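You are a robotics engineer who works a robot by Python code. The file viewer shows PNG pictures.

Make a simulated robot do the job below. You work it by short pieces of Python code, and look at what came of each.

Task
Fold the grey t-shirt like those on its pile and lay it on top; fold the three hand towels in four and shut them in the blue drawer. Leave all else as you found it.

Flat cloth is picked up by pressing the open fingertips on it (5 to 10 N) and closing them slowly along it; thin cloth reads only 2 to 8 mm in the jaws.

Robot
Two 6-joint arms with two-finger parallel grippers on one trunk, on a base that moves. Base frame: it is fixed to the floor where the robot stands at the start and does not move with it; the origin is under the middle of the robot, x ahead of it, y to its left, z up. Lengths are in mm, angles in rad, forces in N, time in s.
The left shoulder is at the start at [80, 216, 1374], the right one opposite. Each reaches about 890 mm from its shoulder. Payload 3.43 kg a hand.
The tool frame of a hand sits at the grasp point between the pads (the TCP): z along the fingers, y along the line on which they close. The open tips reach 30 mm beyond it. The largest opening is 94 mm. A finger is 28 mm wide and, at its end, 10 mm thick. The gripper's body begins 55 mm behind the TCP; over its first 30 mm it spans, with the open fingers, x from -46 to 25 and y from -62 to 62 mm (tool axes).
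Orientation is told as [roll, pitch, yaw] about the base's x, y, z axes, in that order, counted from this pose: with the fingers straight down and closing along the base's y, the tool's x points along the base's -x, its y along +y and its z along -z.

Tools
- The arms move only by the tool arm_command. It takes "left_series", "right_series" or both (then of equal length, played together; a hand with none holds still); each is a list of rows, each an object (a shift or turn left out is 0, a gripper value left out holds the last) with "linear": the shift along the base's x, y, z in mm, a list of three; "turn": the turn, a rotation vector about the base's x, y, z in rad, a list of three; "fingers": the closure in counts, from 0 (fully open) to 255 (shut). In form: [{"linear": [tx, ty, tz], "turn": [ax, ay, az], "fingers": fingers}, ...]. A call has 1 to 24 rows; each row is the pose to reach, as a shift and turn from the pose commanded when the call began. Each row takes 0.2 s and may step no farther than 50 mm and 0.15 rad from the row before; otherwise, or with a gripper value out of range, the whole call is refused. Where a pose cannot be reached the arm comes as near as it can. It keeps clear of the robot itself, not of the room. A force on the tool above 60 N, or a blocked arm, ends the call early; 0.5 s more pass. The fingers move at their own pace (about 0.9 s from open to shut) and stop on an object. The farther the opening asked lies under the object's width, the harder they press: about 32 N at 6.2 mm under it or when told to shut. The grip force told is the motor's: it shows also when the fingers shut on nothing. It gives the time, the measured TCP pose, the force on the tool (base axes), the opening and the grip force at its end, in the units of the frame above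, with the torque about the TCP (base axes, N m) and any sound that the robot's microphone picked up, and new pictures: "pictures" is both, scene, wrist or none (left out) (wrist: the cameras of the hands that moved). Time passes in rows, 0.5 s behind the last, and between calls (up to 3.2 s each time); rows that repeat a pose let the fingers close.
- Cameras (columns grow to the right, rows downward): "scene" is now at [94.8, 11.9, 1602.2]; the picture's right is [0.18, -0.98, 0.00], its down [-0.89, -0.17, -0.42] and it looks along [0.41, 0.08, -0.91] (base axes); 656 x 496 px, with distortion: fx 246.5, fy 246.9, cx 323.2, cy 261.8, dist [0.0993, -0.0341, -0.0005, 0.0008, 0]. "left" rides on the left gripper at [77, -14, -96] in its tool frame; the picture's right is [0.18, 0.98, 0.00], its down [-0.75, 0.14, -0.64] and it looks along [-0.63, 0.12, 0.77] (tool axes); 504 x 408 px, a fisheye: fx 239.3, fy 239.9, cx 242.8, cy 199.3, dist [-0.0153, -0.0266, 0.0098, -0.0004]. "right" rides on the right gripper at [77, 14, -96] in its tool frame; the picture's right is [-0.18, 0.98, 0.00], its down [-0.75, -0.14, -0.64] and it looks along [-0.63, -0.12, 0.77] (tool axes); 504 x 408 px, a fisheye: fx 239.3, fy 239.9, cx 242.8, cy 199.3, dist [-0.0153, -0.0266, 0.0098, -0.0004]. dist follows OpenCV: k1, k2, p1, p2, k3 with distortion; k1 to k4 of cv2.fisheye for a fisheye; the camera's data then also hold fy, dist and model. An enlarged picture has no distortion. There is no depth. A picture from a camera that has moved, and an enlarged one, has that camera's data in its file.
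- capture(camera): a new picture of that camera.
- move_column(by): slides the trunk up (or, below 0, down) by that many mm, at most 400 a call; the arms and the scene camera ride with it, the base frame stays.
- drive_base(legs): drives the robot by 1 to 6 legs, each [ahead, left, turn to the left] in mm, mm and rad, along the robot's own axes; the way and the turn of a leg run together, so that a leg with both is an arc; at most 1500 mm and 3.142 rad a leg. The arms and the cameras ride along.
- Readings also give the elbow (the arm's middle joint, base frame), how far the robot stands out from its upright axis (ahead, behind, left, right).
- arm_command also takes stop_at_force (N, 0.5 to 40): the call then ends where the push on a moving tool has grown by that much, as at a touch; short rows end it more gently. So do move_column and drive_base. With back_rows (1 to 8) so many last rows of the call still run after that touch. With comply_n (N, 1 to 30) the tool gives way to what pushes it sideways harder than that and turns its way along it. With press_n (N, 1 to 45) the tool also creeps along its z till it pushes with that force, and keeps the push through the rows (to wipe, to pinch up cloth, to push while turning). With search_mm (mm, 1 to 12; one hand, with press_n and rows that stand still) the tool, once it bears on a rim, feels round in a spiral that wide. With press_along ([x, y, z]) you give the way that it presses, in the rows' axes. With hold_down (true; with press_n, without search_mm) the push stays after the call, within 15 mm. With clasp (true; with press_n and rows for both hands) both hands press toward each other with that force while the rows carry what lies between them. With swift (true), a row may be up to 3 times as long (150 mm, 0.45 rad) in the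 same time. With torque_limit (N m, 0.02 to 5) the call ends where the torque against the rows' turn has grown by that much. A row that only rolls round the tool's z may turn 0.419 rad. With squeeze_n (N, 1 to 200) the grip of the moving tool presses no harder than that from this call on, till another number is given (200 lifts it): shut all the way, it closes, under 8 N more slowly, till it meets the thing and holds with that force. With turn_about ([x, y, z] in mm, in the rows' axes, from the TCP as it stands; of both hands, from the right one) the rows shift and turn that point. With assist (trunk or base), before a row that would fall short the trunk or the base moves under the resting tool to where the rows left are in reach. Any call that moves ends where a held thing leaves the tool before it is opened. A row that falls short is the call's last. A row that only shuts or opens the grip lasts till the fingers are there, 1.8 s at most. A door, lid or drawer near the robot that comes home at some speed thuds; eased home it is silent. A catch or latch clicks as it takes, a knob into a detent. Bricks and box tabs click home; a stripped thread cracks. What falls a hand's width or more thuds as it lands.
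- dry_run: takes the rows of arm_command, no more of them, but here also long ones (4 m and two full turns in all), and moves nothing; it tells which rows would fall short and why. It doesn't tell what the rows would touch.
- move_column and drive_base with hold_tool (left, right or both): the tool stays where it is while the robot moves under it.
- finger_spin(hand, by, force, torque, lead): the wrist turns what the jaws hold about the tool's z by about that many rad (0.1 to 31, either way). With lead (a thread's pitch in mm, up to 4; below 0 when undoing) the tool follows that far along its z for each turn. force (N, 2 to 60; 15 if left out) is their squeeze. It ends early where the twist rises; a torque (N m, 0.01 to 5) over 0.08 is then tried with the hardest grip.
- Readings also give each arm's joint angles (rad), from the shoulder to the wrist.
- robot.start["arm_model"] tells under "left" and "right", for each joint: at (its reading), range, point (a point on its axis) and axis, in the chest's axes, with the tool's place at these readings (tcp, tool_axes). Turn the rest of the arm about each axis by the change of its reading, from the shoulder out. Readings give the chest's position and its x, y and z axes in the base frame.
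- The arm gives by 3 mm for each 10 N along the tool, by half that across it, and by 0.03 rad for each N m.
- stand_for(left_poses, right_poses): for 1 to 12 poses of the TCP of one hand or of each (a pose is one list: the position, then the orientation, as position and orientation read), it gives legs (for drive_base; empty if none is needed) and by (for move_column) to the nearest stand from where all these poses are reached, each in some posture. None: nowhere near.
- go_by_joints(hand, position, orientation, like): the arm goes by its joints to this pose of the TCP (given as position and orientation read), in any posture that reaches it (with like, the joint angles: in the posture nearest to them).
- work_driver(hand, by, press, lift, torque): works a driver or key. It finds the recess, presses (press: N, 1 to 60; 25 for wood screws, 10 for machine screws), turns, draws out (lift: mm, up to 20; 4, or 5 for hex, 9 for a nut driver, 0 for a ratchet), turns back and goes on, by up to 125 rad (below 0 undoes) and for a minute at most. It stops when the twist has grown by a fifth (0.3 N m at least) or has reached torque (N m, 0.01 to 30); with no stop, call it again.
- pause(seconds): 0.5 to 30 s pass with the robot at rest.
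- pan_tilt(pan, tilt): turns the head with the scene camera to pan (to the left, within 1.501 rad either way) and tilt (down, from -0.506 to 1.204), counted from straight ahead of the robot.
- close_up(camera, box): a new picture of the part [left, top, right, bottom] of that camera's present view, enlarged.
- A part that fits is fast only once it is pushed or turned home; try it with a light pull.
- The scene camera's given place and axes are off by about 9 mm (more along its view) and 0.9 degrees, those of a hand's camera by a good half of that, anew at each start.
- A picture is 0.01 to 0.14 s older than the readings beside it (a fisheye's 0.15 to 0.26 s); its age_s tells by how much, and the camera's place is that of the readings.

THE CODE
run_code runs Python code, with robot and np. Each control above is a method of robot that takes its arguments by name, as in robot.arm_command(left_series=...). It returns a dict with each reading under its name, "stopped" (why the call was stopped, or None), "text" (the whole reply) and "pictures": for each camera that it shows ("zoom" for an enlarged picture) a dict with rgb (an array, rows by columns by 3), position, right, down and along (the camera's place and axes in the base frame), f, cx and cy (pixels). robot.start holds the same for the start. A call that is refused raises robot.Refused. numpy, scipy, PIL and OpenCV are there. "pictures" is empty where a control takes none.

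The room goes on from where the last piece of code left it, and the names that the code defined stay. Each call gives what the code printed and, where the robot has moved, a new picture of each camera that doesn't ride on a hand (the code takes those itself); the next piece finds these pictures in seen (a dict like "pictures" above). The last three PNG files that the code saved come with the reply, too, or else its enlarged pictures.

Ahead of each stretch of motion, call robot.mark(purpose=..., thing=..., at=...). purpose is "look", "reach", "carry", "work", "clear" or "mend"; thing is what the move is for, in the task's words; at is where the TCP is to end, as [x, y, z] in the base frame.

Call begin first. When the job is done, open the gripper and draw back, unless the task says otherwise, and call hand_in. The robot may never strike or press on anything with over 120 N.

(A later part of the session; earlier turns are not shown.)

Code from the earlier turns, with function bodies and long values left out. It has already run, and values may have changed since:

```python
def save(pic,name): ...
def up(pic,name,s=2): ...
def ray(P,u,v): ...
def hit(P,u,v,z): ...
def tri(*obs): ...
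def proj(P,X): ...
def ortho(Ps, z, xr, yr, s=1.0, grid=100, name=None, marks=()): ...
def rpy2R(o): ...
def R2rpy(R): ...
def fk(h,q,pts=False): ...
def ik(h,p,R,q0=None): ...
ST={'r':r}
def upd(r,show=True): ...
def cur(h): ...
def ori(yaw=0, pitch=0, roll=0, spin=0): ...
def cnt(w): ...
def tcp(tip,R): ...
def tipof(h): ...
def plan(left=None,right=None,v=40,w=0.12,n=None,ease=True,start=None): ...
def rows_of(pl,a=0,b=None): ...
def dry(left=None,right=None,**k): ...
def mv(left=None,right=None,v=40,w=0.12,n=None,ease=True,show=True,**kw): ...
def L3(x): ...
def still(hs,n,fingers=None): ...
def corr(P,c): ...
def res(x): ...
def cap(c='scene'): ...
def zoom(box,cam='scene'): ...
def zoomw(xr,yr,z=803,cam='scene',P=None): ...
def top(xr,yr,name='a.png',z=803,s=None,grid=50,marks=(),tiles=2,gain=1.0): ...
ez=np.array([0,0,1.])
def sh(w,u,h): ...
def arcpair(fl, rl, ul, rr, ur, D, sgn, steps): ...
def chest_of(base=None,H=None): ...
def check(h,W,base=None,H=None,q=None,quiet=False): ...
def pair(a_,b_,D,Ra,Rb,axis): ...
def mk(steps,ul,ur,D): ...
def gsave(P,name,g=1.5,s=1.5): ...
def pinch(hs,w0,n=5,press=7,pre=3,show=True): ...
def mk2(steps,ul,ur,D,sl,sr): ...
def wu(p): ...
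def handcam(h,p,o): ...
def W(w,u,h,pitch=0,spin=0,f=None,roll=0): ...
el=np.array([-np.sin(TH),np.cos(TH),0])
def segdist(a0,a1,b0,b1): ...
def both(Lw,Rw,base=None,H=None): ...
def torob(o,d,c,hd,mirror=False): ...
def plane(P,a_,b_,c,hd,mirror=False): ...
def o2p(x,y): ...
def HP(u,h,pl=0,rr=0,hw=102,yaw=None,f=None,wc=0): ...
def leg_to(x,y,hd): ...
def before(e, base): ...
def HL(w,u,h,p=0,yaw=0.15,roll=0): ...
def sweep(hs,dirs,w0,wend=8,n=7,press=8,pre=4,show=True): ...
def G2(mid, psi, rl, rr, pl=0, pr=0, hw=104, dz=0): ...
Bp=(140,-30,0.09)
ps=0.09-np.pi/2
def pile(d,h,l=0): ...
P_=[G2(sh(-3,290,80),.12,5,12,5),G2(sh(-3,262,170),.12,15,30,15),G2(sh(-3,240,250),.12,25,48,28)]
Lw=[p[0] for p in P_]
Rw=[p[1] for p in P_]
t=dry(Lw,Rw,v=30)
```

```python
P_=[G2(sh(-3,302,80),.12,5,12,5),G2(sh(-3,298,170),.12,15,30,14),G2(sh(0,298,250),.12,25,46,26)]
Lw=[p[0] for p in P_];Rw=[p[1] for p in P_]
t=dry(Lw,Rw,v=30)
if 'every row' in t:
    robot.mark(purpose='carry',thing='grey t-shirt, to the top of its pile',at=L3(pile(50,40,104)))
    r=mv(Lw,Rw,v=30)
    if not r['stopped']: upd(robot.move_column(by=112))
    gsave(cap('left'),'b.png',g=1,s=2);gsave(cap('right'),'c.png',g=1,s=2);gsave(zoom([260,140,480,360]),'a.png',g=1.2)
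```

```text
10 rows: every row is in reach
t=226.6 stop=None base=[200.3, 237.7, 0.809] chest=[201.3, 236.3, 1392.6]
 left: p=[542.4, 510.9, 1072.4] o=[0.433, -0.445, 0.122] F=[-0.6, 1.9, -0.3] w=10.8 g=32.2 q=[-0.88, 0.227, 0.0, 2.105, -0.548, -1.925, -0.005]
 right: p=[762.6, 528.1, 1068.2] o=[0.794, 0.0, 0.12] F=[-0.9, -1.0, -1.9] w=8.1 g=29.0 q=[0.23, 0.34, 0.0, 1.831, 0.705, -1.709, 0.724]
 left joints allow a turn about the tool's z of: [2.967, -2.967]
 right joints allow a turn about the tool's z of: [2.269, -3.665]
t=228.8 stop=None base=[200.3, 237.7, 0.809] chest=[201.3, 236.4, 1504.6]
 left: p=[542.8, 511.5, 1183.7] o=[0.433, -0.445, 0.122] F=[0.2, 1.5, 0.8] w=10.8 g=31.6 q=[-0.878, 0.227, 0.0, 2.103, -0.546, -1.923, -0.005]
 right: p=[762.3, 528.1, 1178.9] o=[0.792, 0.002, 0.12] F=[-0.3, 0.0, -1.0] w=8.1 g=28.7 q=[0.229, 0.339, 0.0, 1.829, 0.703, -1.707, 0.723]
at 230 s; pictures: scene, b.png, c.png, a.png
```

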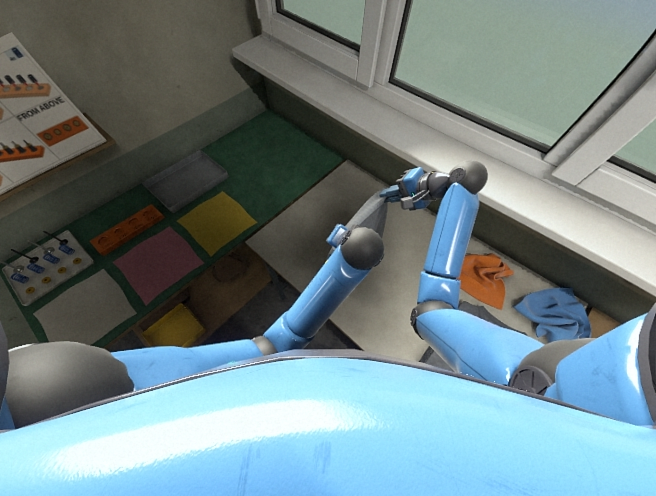

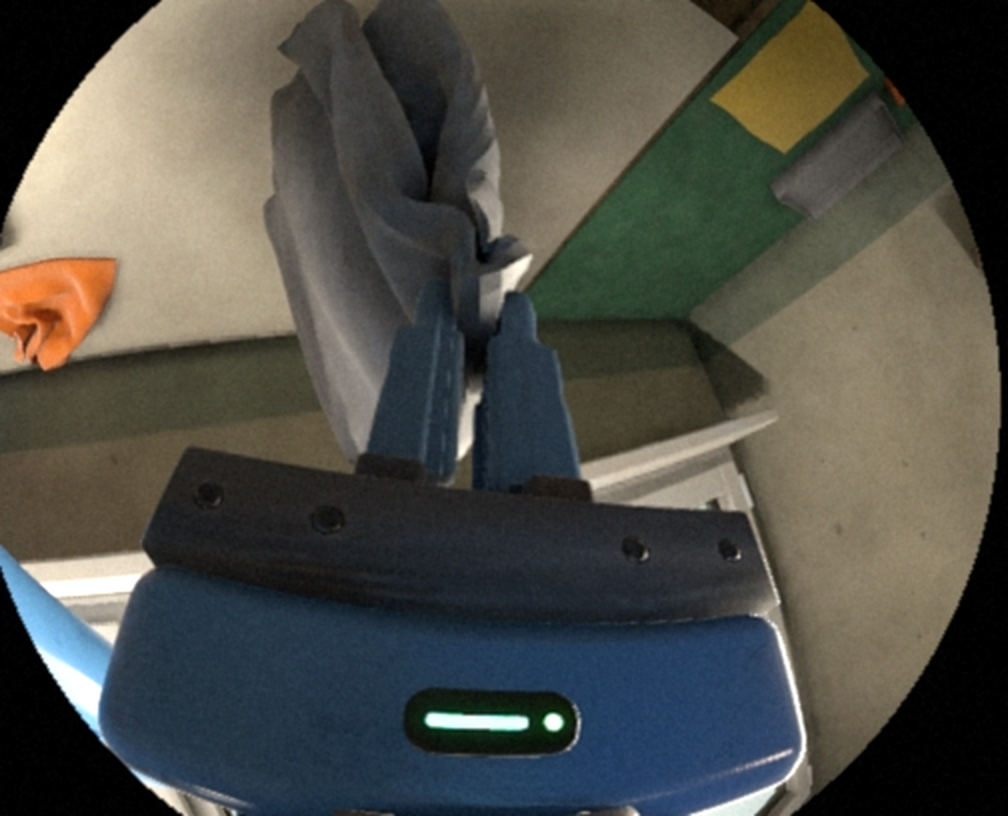

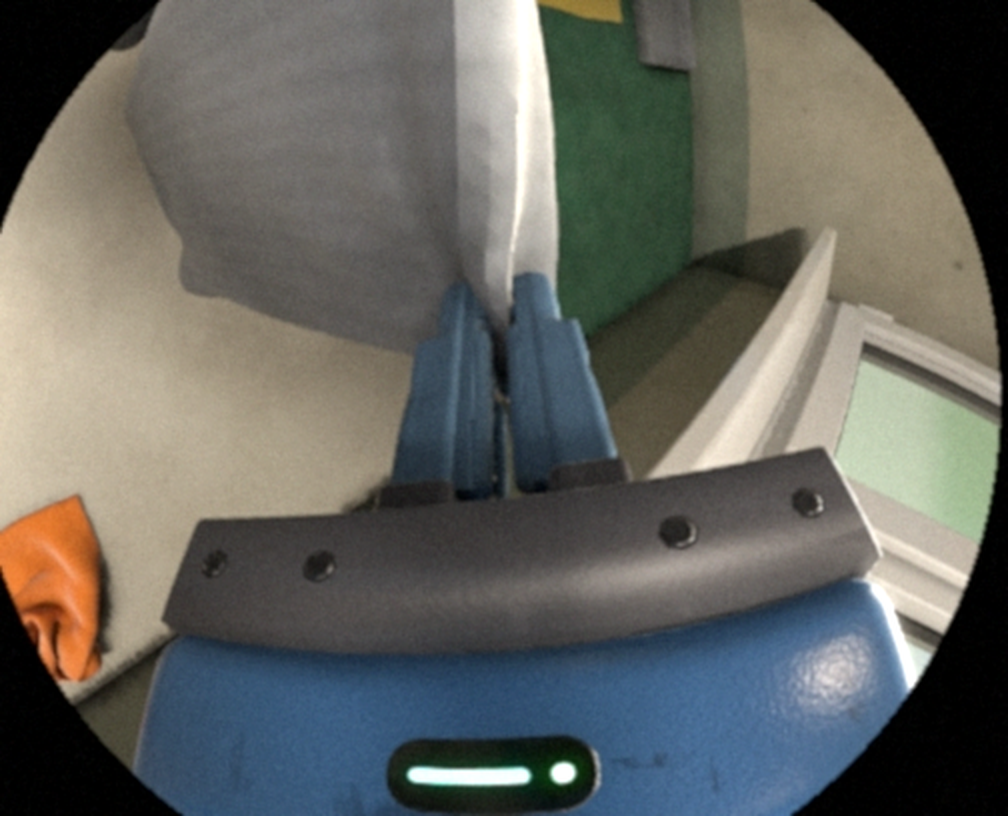

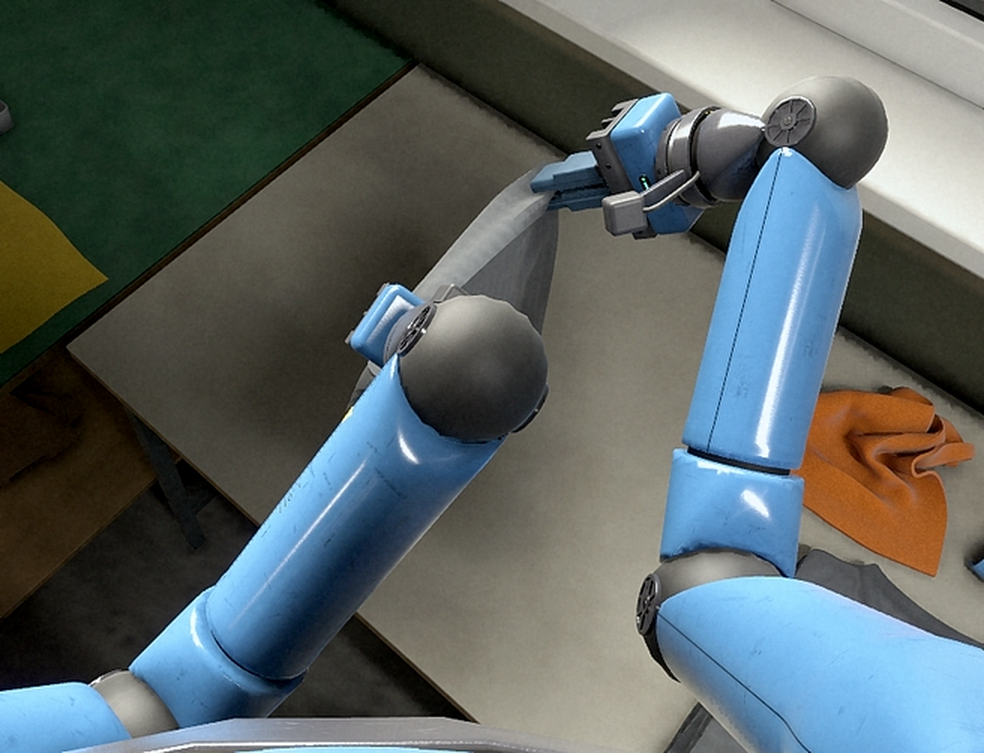

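```python
hd=0.809;c=np.array(ST['r']['chest position']);fwd=np.array([np.cos(hd),np.sin(hd),0])
m0=(tipof('left')+tipof('right'))/2;m1=c+620*fwd;m1[2]=1178;p1=hd-np.pi/2
P_=[G2(m0+(m1-m0)*s_,.12+(p1-.12)*s_,25+25*s_,46+4*s_,26*(1-s_)**1.5) for s_ in (.33,.66,1)]
Lw=[p[0] for p in P_];Rw=[p[1] for p in P_]
t=dry(Lw,Rw,v=25,w=0.1)
if 'every row' in t:
    r=mv(Lw,Rw,v=25,w=0.1)
    gsave(cap('left'),'b.png',g=1,s=2);gsave(cap('right'),'c.png',g=1,s=2);gsave(zoom([250,150,410,300]),'a.png',g=1.2)
```

```text
12 rows: every row is in reach
t=233.2 stop=None base=[200.3, 237.7, 0.809] chest=[201.1, 236.6, 1504.6]
 left: p=[536.9, 740.4, 1198.3] o=[0.876, -0.007, -0.761] F=[-1.4, 1.7, -0.3] w=10.2 g=31.3 q=[-0.293, 0.194, 0.0, 2.068, -0.227, -1.408, -1.335]
 right: p=[688.8, 595.7, 1199.0] o=[0.874, -0.003, -0.761] F=[-0.6, 0.3, -0.6] w=7.5 g=28.0 q=[-0.304, 0.201, 0.0, 2.059, -0.234, -1.414, 1.801]
 left joints allow a turn about the tool's z of: [1.571, -4.189]
 right joints allow a turn about the tool's z of: [1.047, -4.712]
at 234 s; pictures: scene, b.png, c.png, a.png
```

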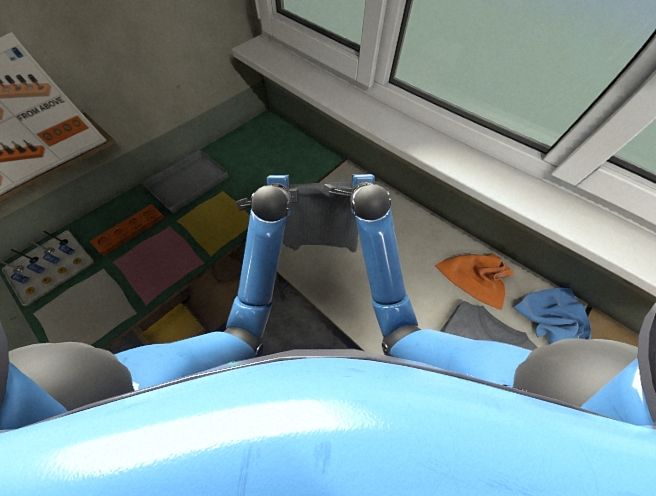

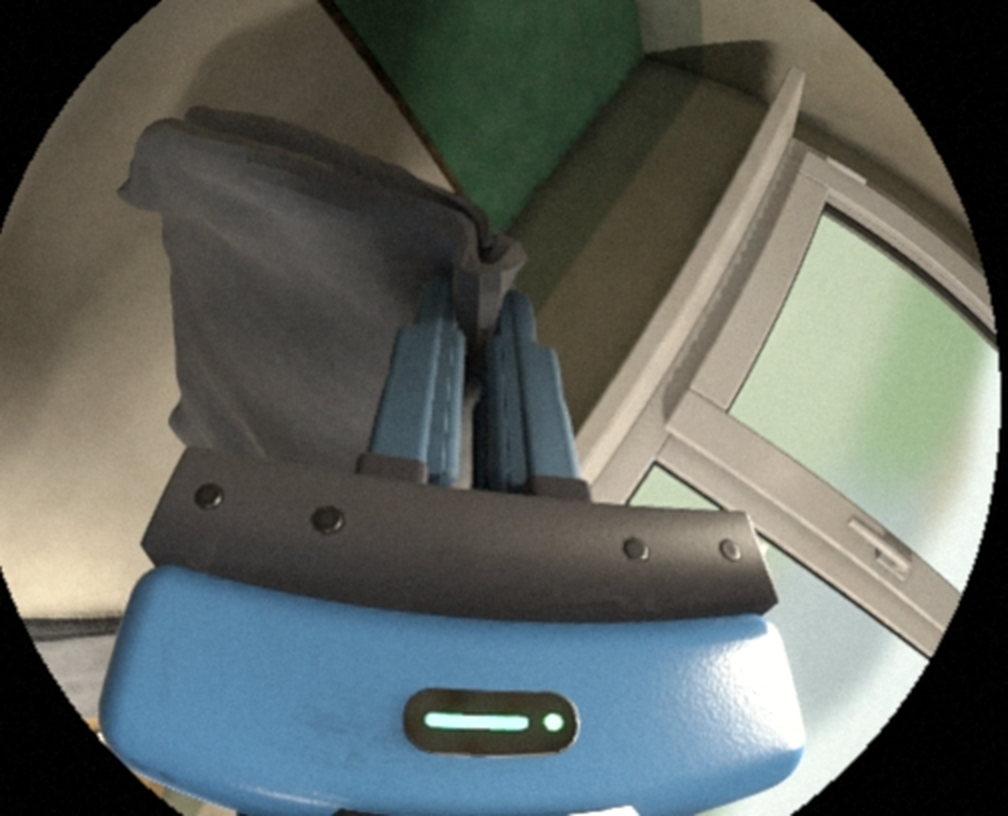

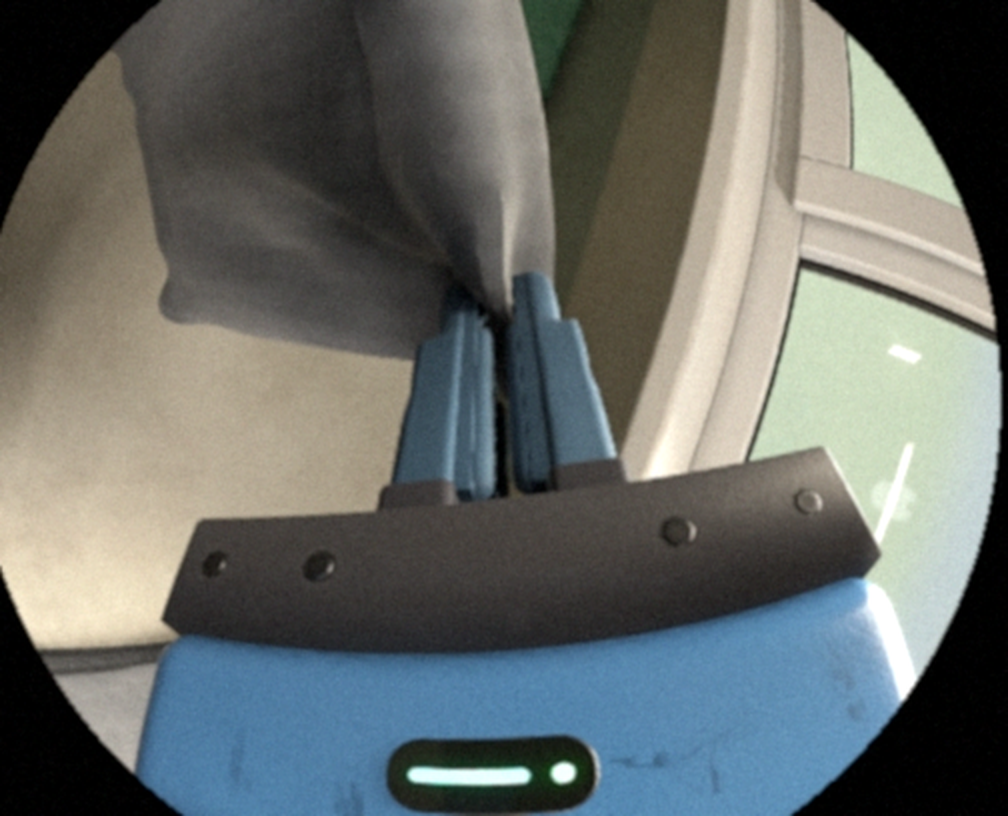

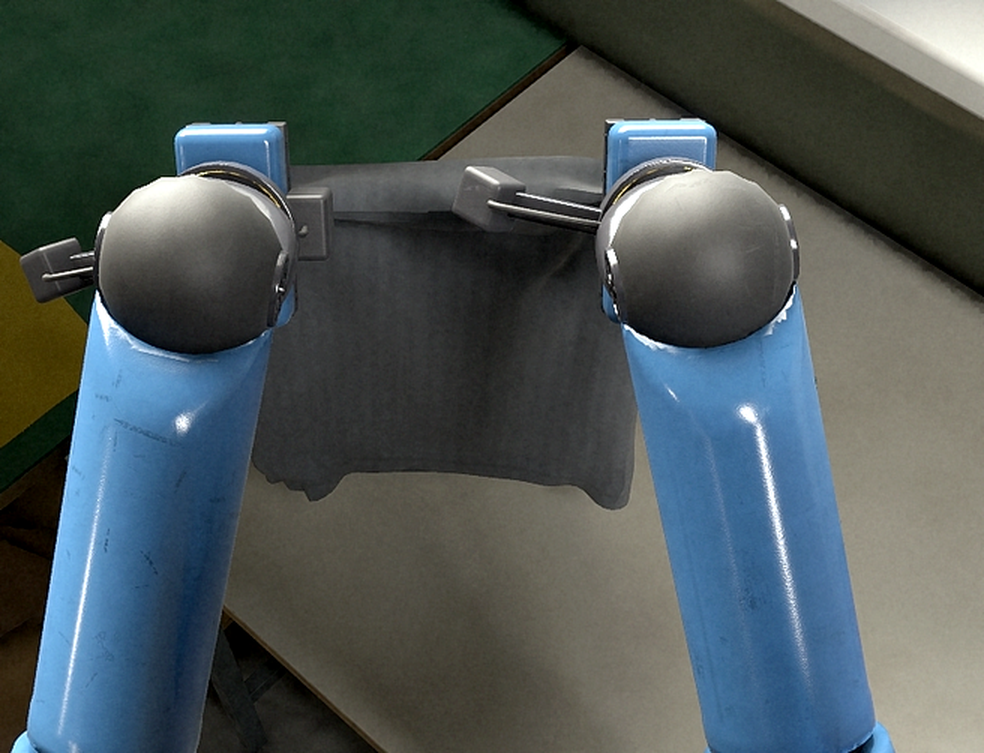

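```python
P=cap();gsave(P,'a.png',1.3,1.8)
print(leg_to(*Bp))
```

```text
[-174.6, -218.2, -0.719]
at 234 s; pictures: a.png
```

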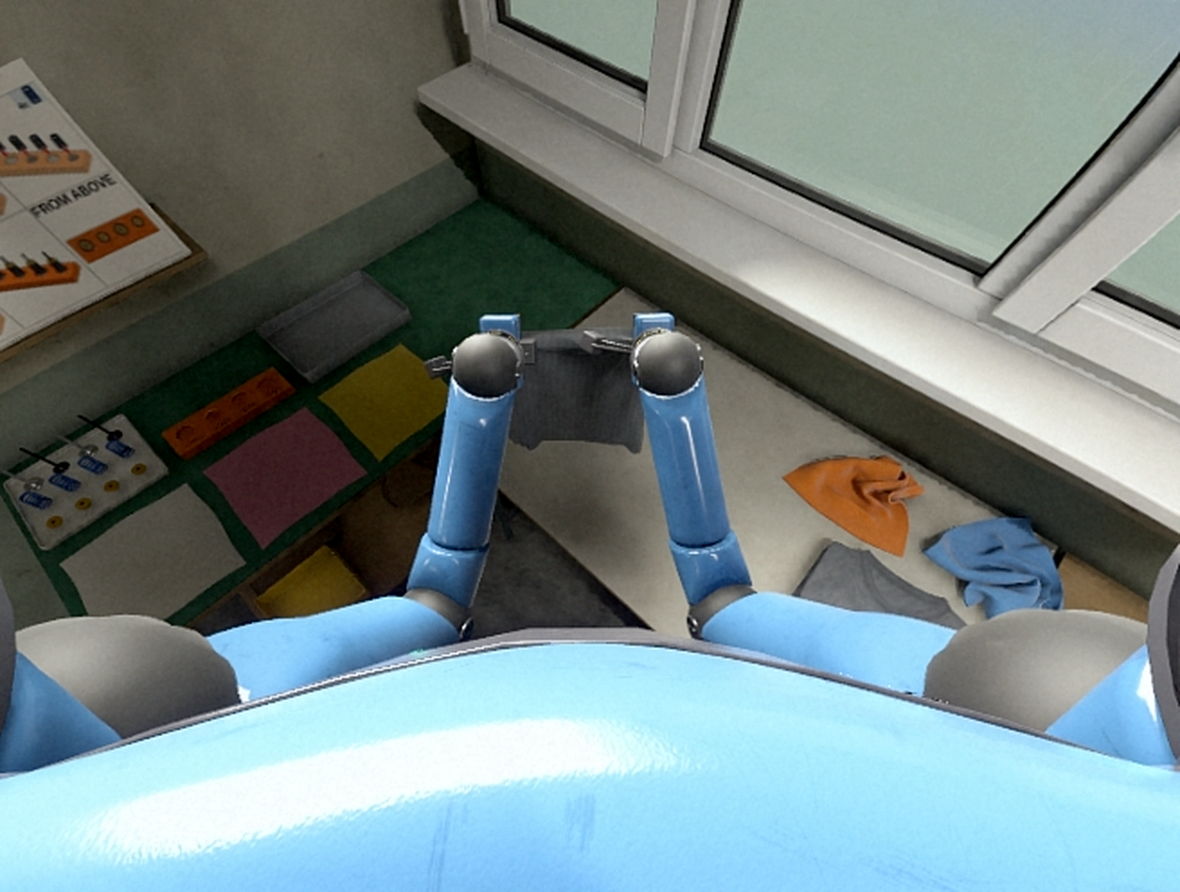

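```python
robot.mark(purpose='carry',thing='grey t-shirt',at=[757,26,1198])
r=upd(robot.drive_base(legs=[leg_to(*Bp)]))
P=cap();gsave(P,'a.png',1.3,1.8)
```

```text
t=236.5 stop=None base=[140.6, -29.4, 0.087] chest=[140.2, -25.1, 1504.6]
 left: p=[724.3, 132.7, 1197.0] o=[0.876, -0.009, -1.478] F=[-0.1, 1.6, 0.3] w=10.2 g=32.2 q=[-0.293, 0.192, 0.0, 2.066, -0.227, -1.407, -1.333]
 right: p=[743.4, -75.8, 1198.2] o=[0.873, -0.007, -1.478] F=[0.6, 1.4, 0.1] w=7.5 g=27.3 q=[-0.305, 0.201, 0.0, 2.059, -0.234, -1.414, 1.801]
at 237 s; pictures: scene, a.png
```

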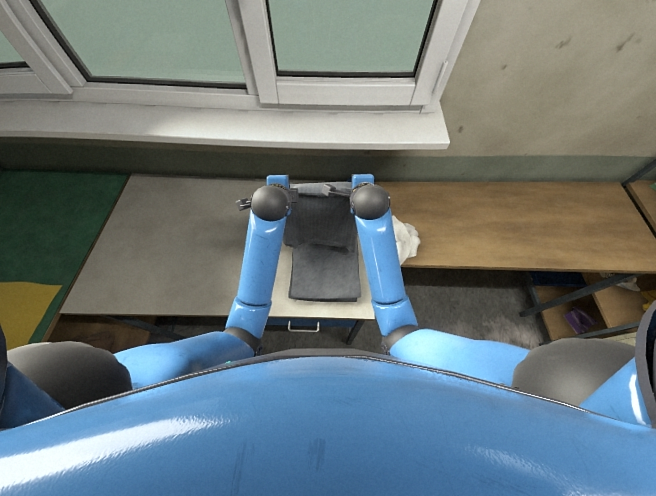

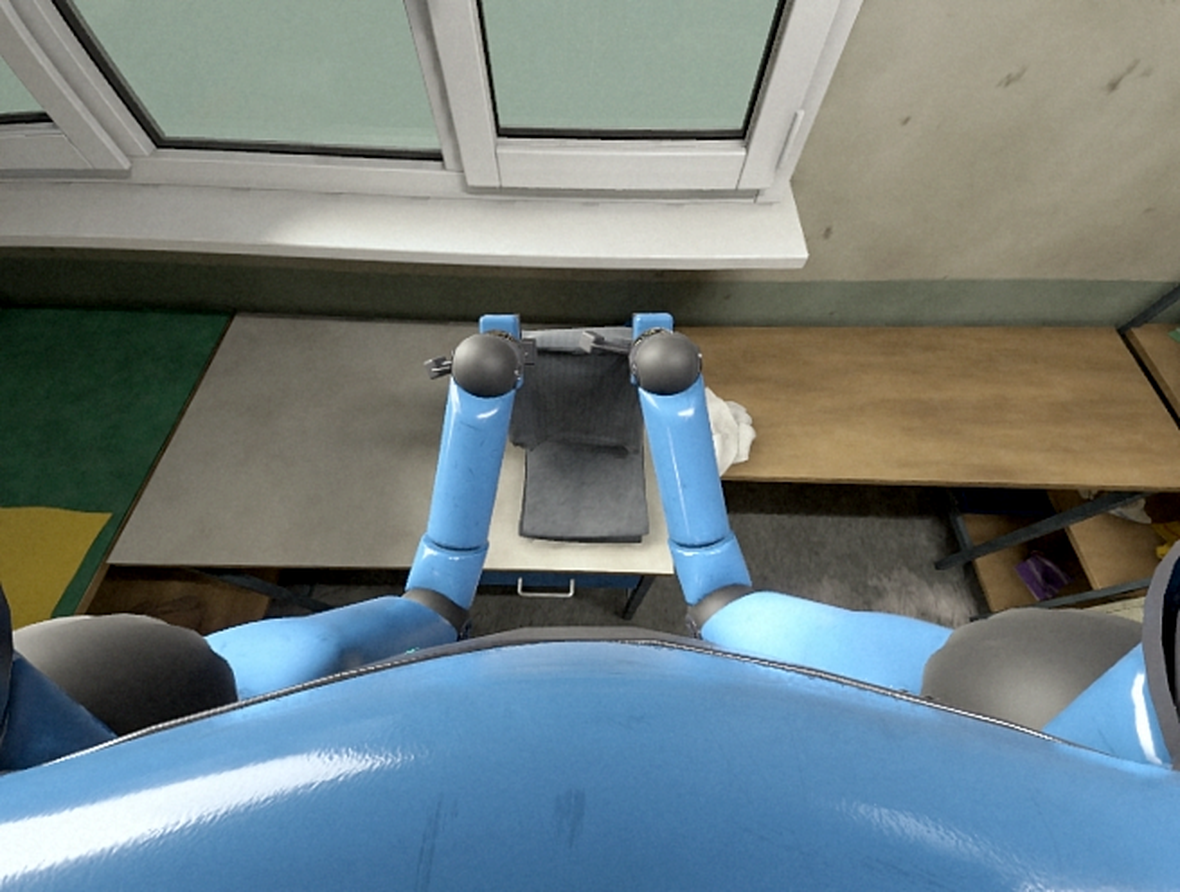

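```python
P=cap();Z=zoom([265,165,385,325]);gsave(Z,'a.png',1.5,1.5);print(Z['rgb'].shape)
pts=[[534,122,835],[556,-140,835],[847,154,835],[869,-115,835],tipof('left'),tipof('right')]
print(proj(Z,pts)*1.5, tipof('left'),tipof('right'))
gsave(cap('left'),'b.png',1.4,1.6);gsave(cap('right'),'c.png',1.4,1.6)
```

```text
(502, 656, 3)
[[335.012 618.559]
 [660.743 617.651]
 [347.206 295.547]
 [637.637 295.533]
 [301.46  114.858]
 [633.675 111.303]] [ 747.262  134.663 1177.794] [ 766.301  -73.804 1178.925]
at 239 s; pictures: a.png, b.png, c.png
```

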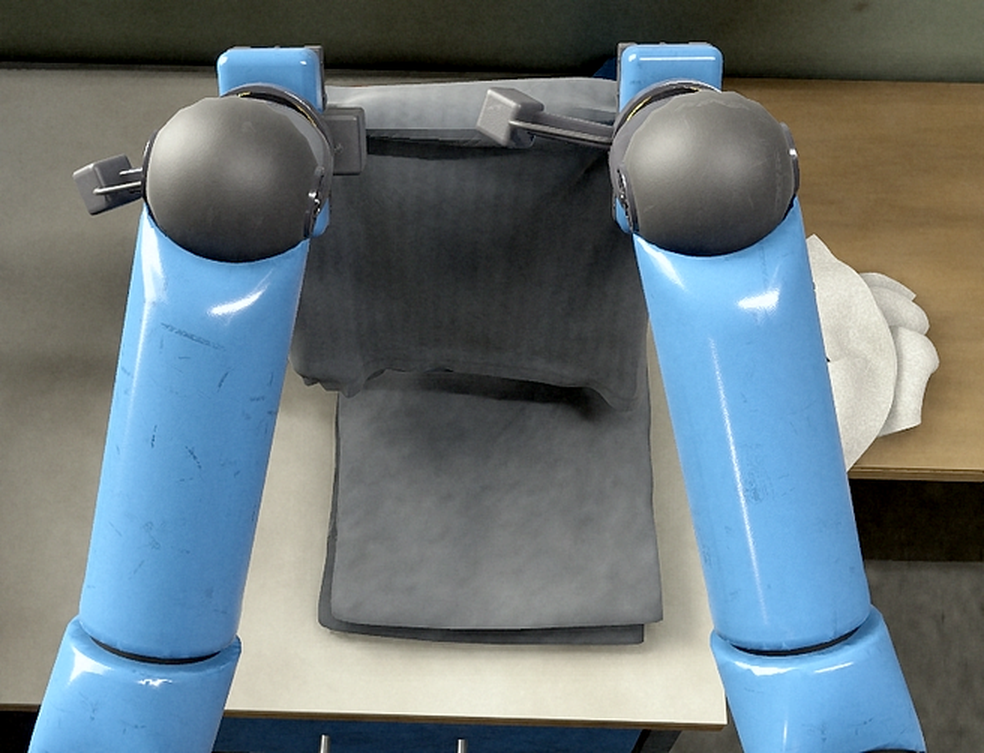

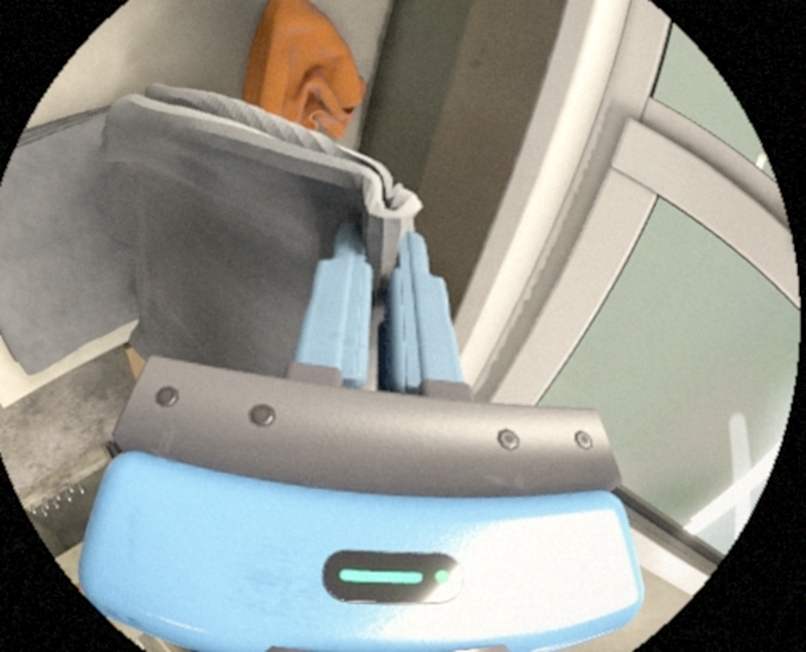

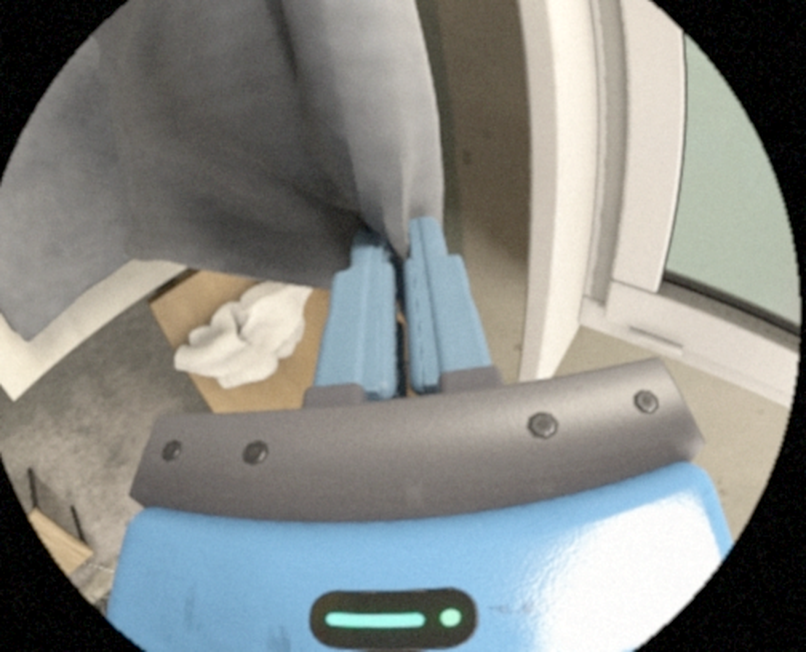

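```python
e_d=np.array([np.cos(.09),np.sin(.09),0]);e_l=np.array([-np.sin(.09),np.cos(.09),0])
mid=(tipof('left')+tipof('right'))/2
for uv in [(300,380),(335,388),(400,370),(480,378),(600,390),(635,408),(645,300),(300,300)]:
    a=hit(Z,uv[0]/1.5,uv[1]/1.5,1000);b=hit(Z,uv[0]/1.5,uv[1]/1.5,800)
    for off in (0,10):
        t=((mid-a)@e_d+off)/((b-a)@e_d);p=a+t*(b-a)
        print(uv,off,'l',round((p-pile(0,0))@e_l),'z',round(p[2]),'len',round(mid[2]-p[2]),end=' | ')
    print()
print('mid d,l',(mid-pile(0,0))@e_d,(mid-pile(0,0))@e_l)
W=[G2(pile(340,335),ps,50,50),G2(pile(350,300),ps,50,50),G2(pile(300,250),ps,48,48),G2(pile(150,130),ps,45,45),G2(pile(58,30),ps,40,40)]
dry([w[0] for w in W],[w[1] for w in W]);both([w[0] for w in W],[w[1] for w in W])
```

```text
(300, 380) 0 l 170 z 852 len 326 | (300, 380) 10 l 173 z 835 len 343 | 
(335, 388) 0 l 141 z 838 len 341 | (335, 388) 10 l 144 z 821 len 358 | 
(400, 370) 0 l 82 z 868 len 311 | (400, 370) 10 l 83 z 851 len 327 | 
(480, 378) 0 l 13 z 853 len 325 | (480, 378) 10 l 13 z 836 len 342 | 
(600, 390) 0 l -95 z 831 len 348 | (600, 390) 10 l -97 z 814 len 365 | 
(635, 408) 0 l -130 z 797 len 381 | (635, 408) 10 l -133 z 780 len 399 | 
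(645, 300) 0 l -117 z 971 len 207 | (645, 300) 10 l -120 z 956 len 222 | 
(300, 300) 0 l 154 z 974 len 204 | (300, 300) 10 l 156 z 960 len 218 | 
mid d,l 214.4686269905662 20.23533354392888
16 rows: every row is in reach
err 0.0 0.0 [-0.26  0.49  1.57 -0.22 -1.22 -1.32] [-0.19  0.47  1.6  -0.15 -1.22  1.74] gap 208 elb z 1203 1199
err 0.0 0.0 [-0.26  0.49  1.46 -0.22 -1.11 -1.3 ] [-0.19  0.47  1.5  -0.16 -1.11  1.76] gap 208 elb z 1202 1198
err 0.0 0.0 [-0.28  0.34  1.56 -0.24 -1.09 -1.27] [-0.2   0.32  1.59 -0.17 -1.09  1.78] gap 208 elb z 1176 1172
err 0.0 0.0 [-0.4  -0.06  1.72 -0.35 -0.94 -1.07] [-0.29 -0.09  1.75 -0.26 -0.91  1.94] gap 208 elb z 1141 1140
err 0.0 0.0 [-0.52 -0.21  1.58 -0.46 -0.8  -0.83] [-0.38 -0.25  1.62 -0.36 -0.74  2.13] gap 208 elb z 1143 1144
at 239 s; pictures: scene
```

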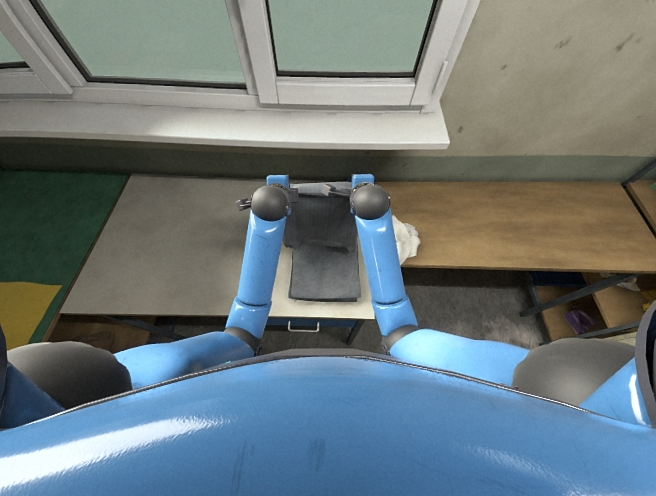

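```python
PL=cap('left');PR=cap('right')
ZL=zoom([30,20,170,130],'left');gsave(ZL,'b.png',1.4,1.6)
ZR=zoom([0,0,200,200],'right');gsave(ZR,'c.png',1.6,1.6)
Z2=zoom([280,215,370,270]);gsave(Z2,'a.png',1.6,1.6)
print(ZL['rgb'].shape,ZR['rgb'].shape,Z2['rgb'].shape)
```

```text
(504, 504, 3) (504, 504, 3) (502, 656, 3)
at 239 s; pictures: b.png, c.png, a.png
```

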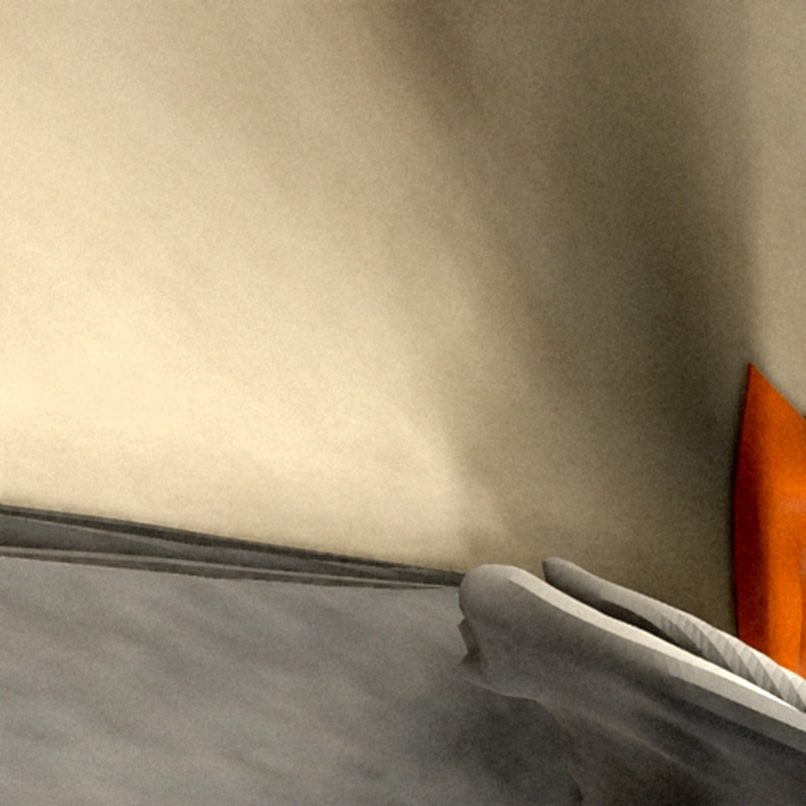

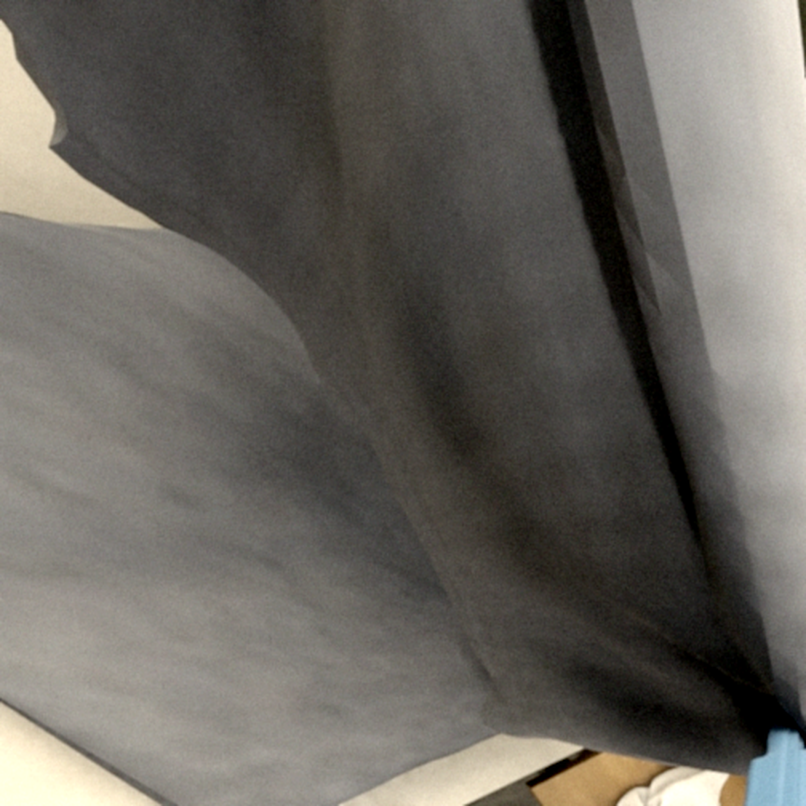

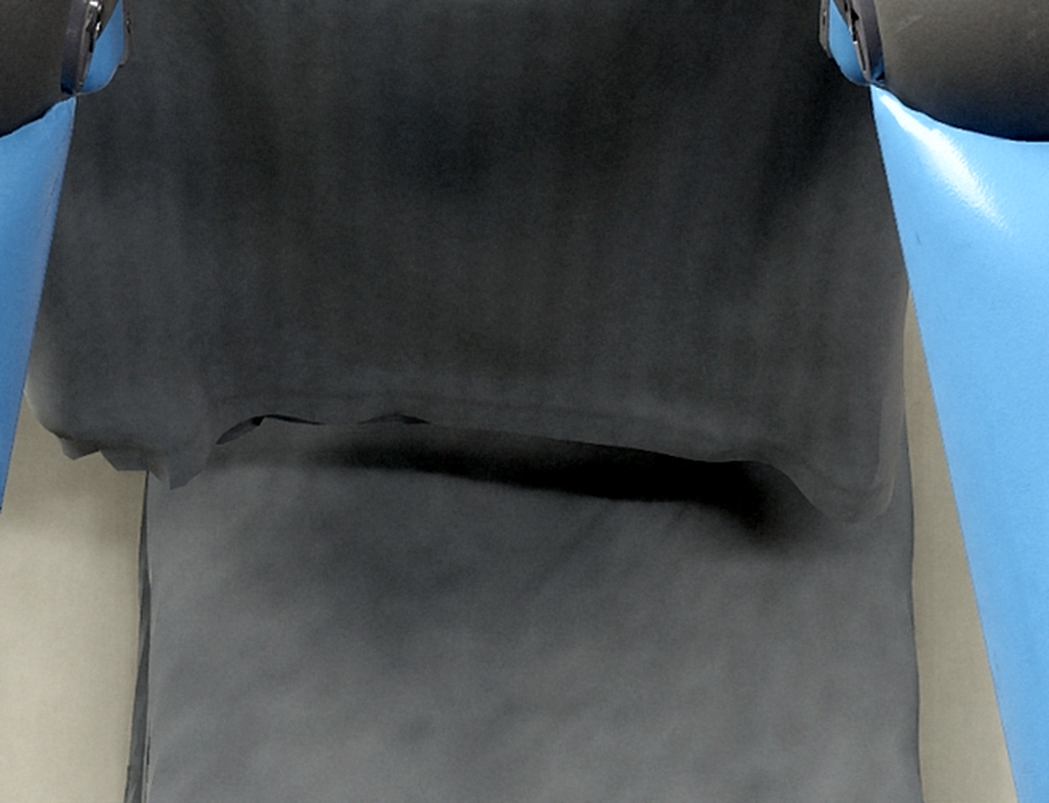

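```python
def pd(p): 
    p=np.array(p)-pile(0,0);return np.round([p@e_d,p@e_l,p[2]])
for obs in [((Z2,172/1.6,488/1.6),(ZR,50/1.6,147/1.6),(ZL,460/1.6,672/1.6)),((Z2,850/1.6,523/1.6),(ZR,487/1.6,722/1.6)),((Z2,262/1.6,418/1.6),(ZL,545/1.6,705/1.6))]:
    X,e=tri(*obs);print(X,e,pd(X))
# shoulder in left cam
for z in (860,880,900): print(z,pd(hit(ZL,545/1.6,563/1.6,z)),pd(hit(ZL,465/1.6,585/1.6,z)))
```

```text
[687.  121.9 927.5] [0.3, 0.4, 0.3] [153. 118.  92.]
[705.1 -99.8 903.9] [0.4, 0.4] [ 151. -105.   69.]
[724.8 100.6 906.9] [3.0, 3.0] [189.  93.  72.]
860 [221. 157.  25.] [181. 143.  25.]
880 [215. 159.  45.] [177. 145.  45.]
900 [209. 161.  65.] [173. 148.  65.]
at 239 s; pictures: none, as the robot has not moved
```

```python
robot.mark(purpose='carry',thing='grey t-shirt onto its pile',at=L3(pile(40,50)))
W=[G2(pile(330,345,6),ps,50,50),G2(pile(378,322,2),ps,50,50),G2(pile(362,290,2),ps,50,50),G2(pile(300,245,2),ps,48,48)]
t=dry([w[0] for w in W],[w[1] for w in W],v=22)
if 'every row' in t:
    mv([w[0] for w in W],[w[1] for w in W],v=22)
    Z=zoom([265,165,385,325]);gsave(Z,'a.png',1.5,1.5)
    gsave(cap('left'),'b.png',1.4,1.6);gsave(cap('right'),'c.png',1.4,1.6)
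```

```text
15 rows: every row is in reach
t=243.1 stop=None base=[140.5, -29.8, 0.087] chest=[138.5, -28.7, 1504.6]
 left: p=[810.8, 119.0, 1101.2] o=[0.843, 0.007, -1.48] F=[1.1, 2.0, 0.8] w=9.9 g=32.2 q=[-0.278, 0.335, 0.0, 1.55, -0.244, -1.075, -1.267]
 right: p=[829.6, -87.2, 1101.2] o=[0.84, 0.007, -1.478] F=[-0.2, 0.7, 0.1] w=7.2 g=26.9 q=[-0.209, 0.318, 0.0, 1.58, -0.168, -1.072, 1.792]
 left joints allow a turn about the tool's z of: [1.745, -4.189]
 right joints allow a turn about the tool's z of: [1.222, -4.712]
at 244 s; pictures: scene, a.png, b.png, c.png
```

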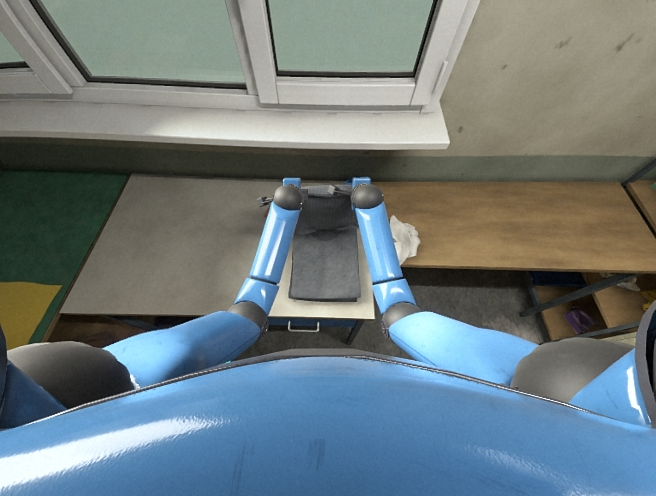

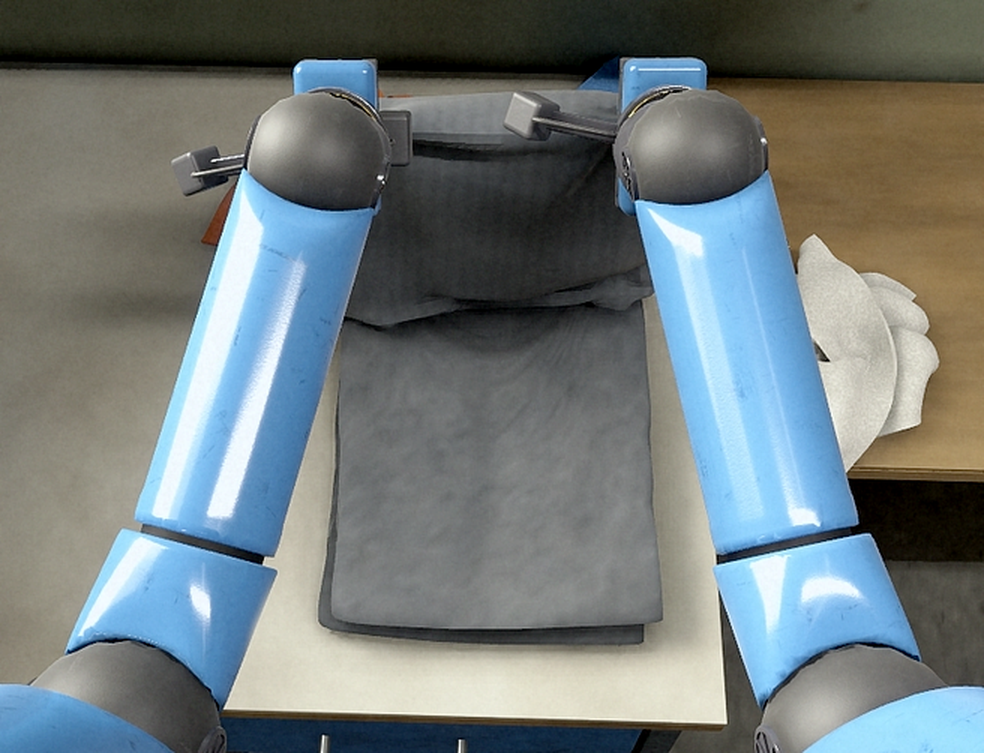

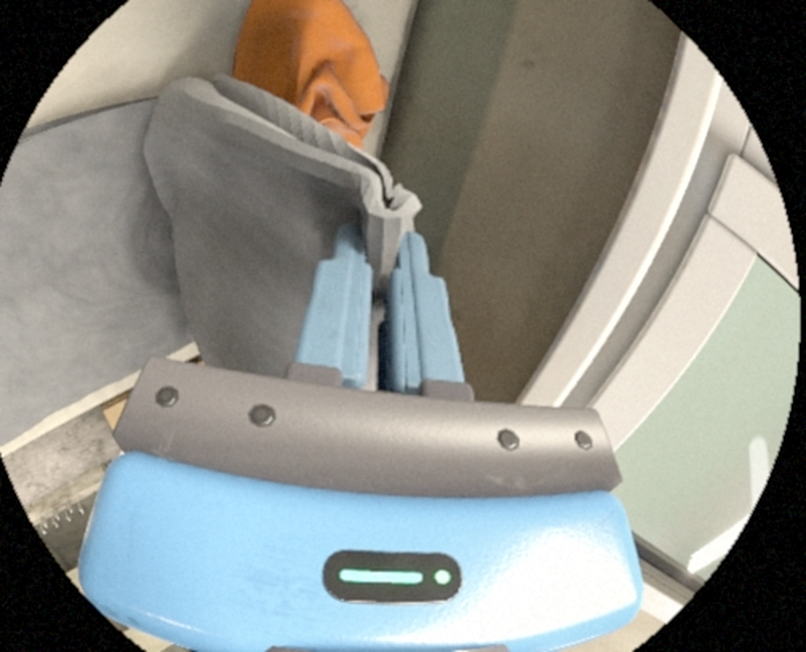

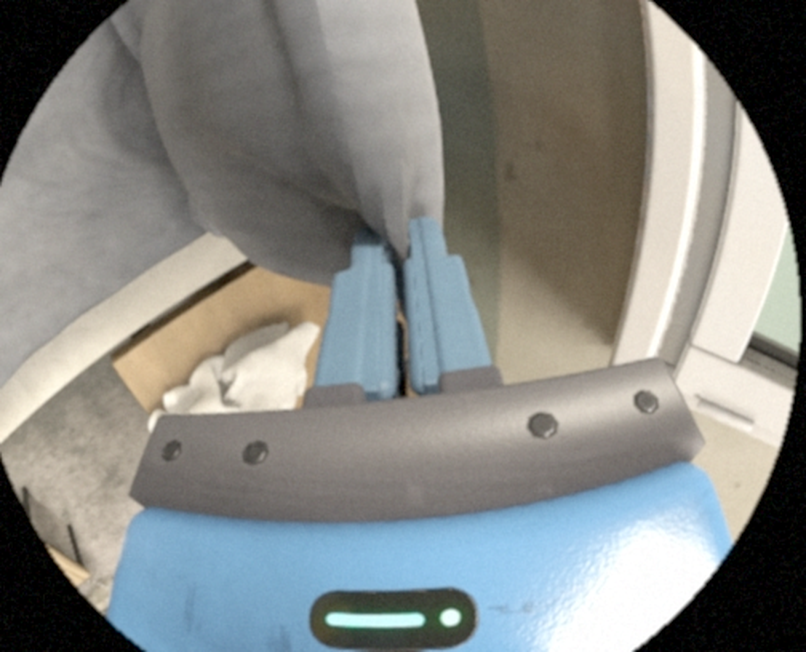

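```python
Z2=zoom([285,200,365,255]);gsave(Z2,'a.png',1.7,1.6)
ZL=zoom([70,20,250,200],'left');gsave(ZL,'b.png',1.4,1.6)
ZR=zoom([40,0,240,200],'right');gsave(ZR,'c.png',1.6,1.6)
```

```text
at 244 s; pictures: a.png, b.png, c.png
```

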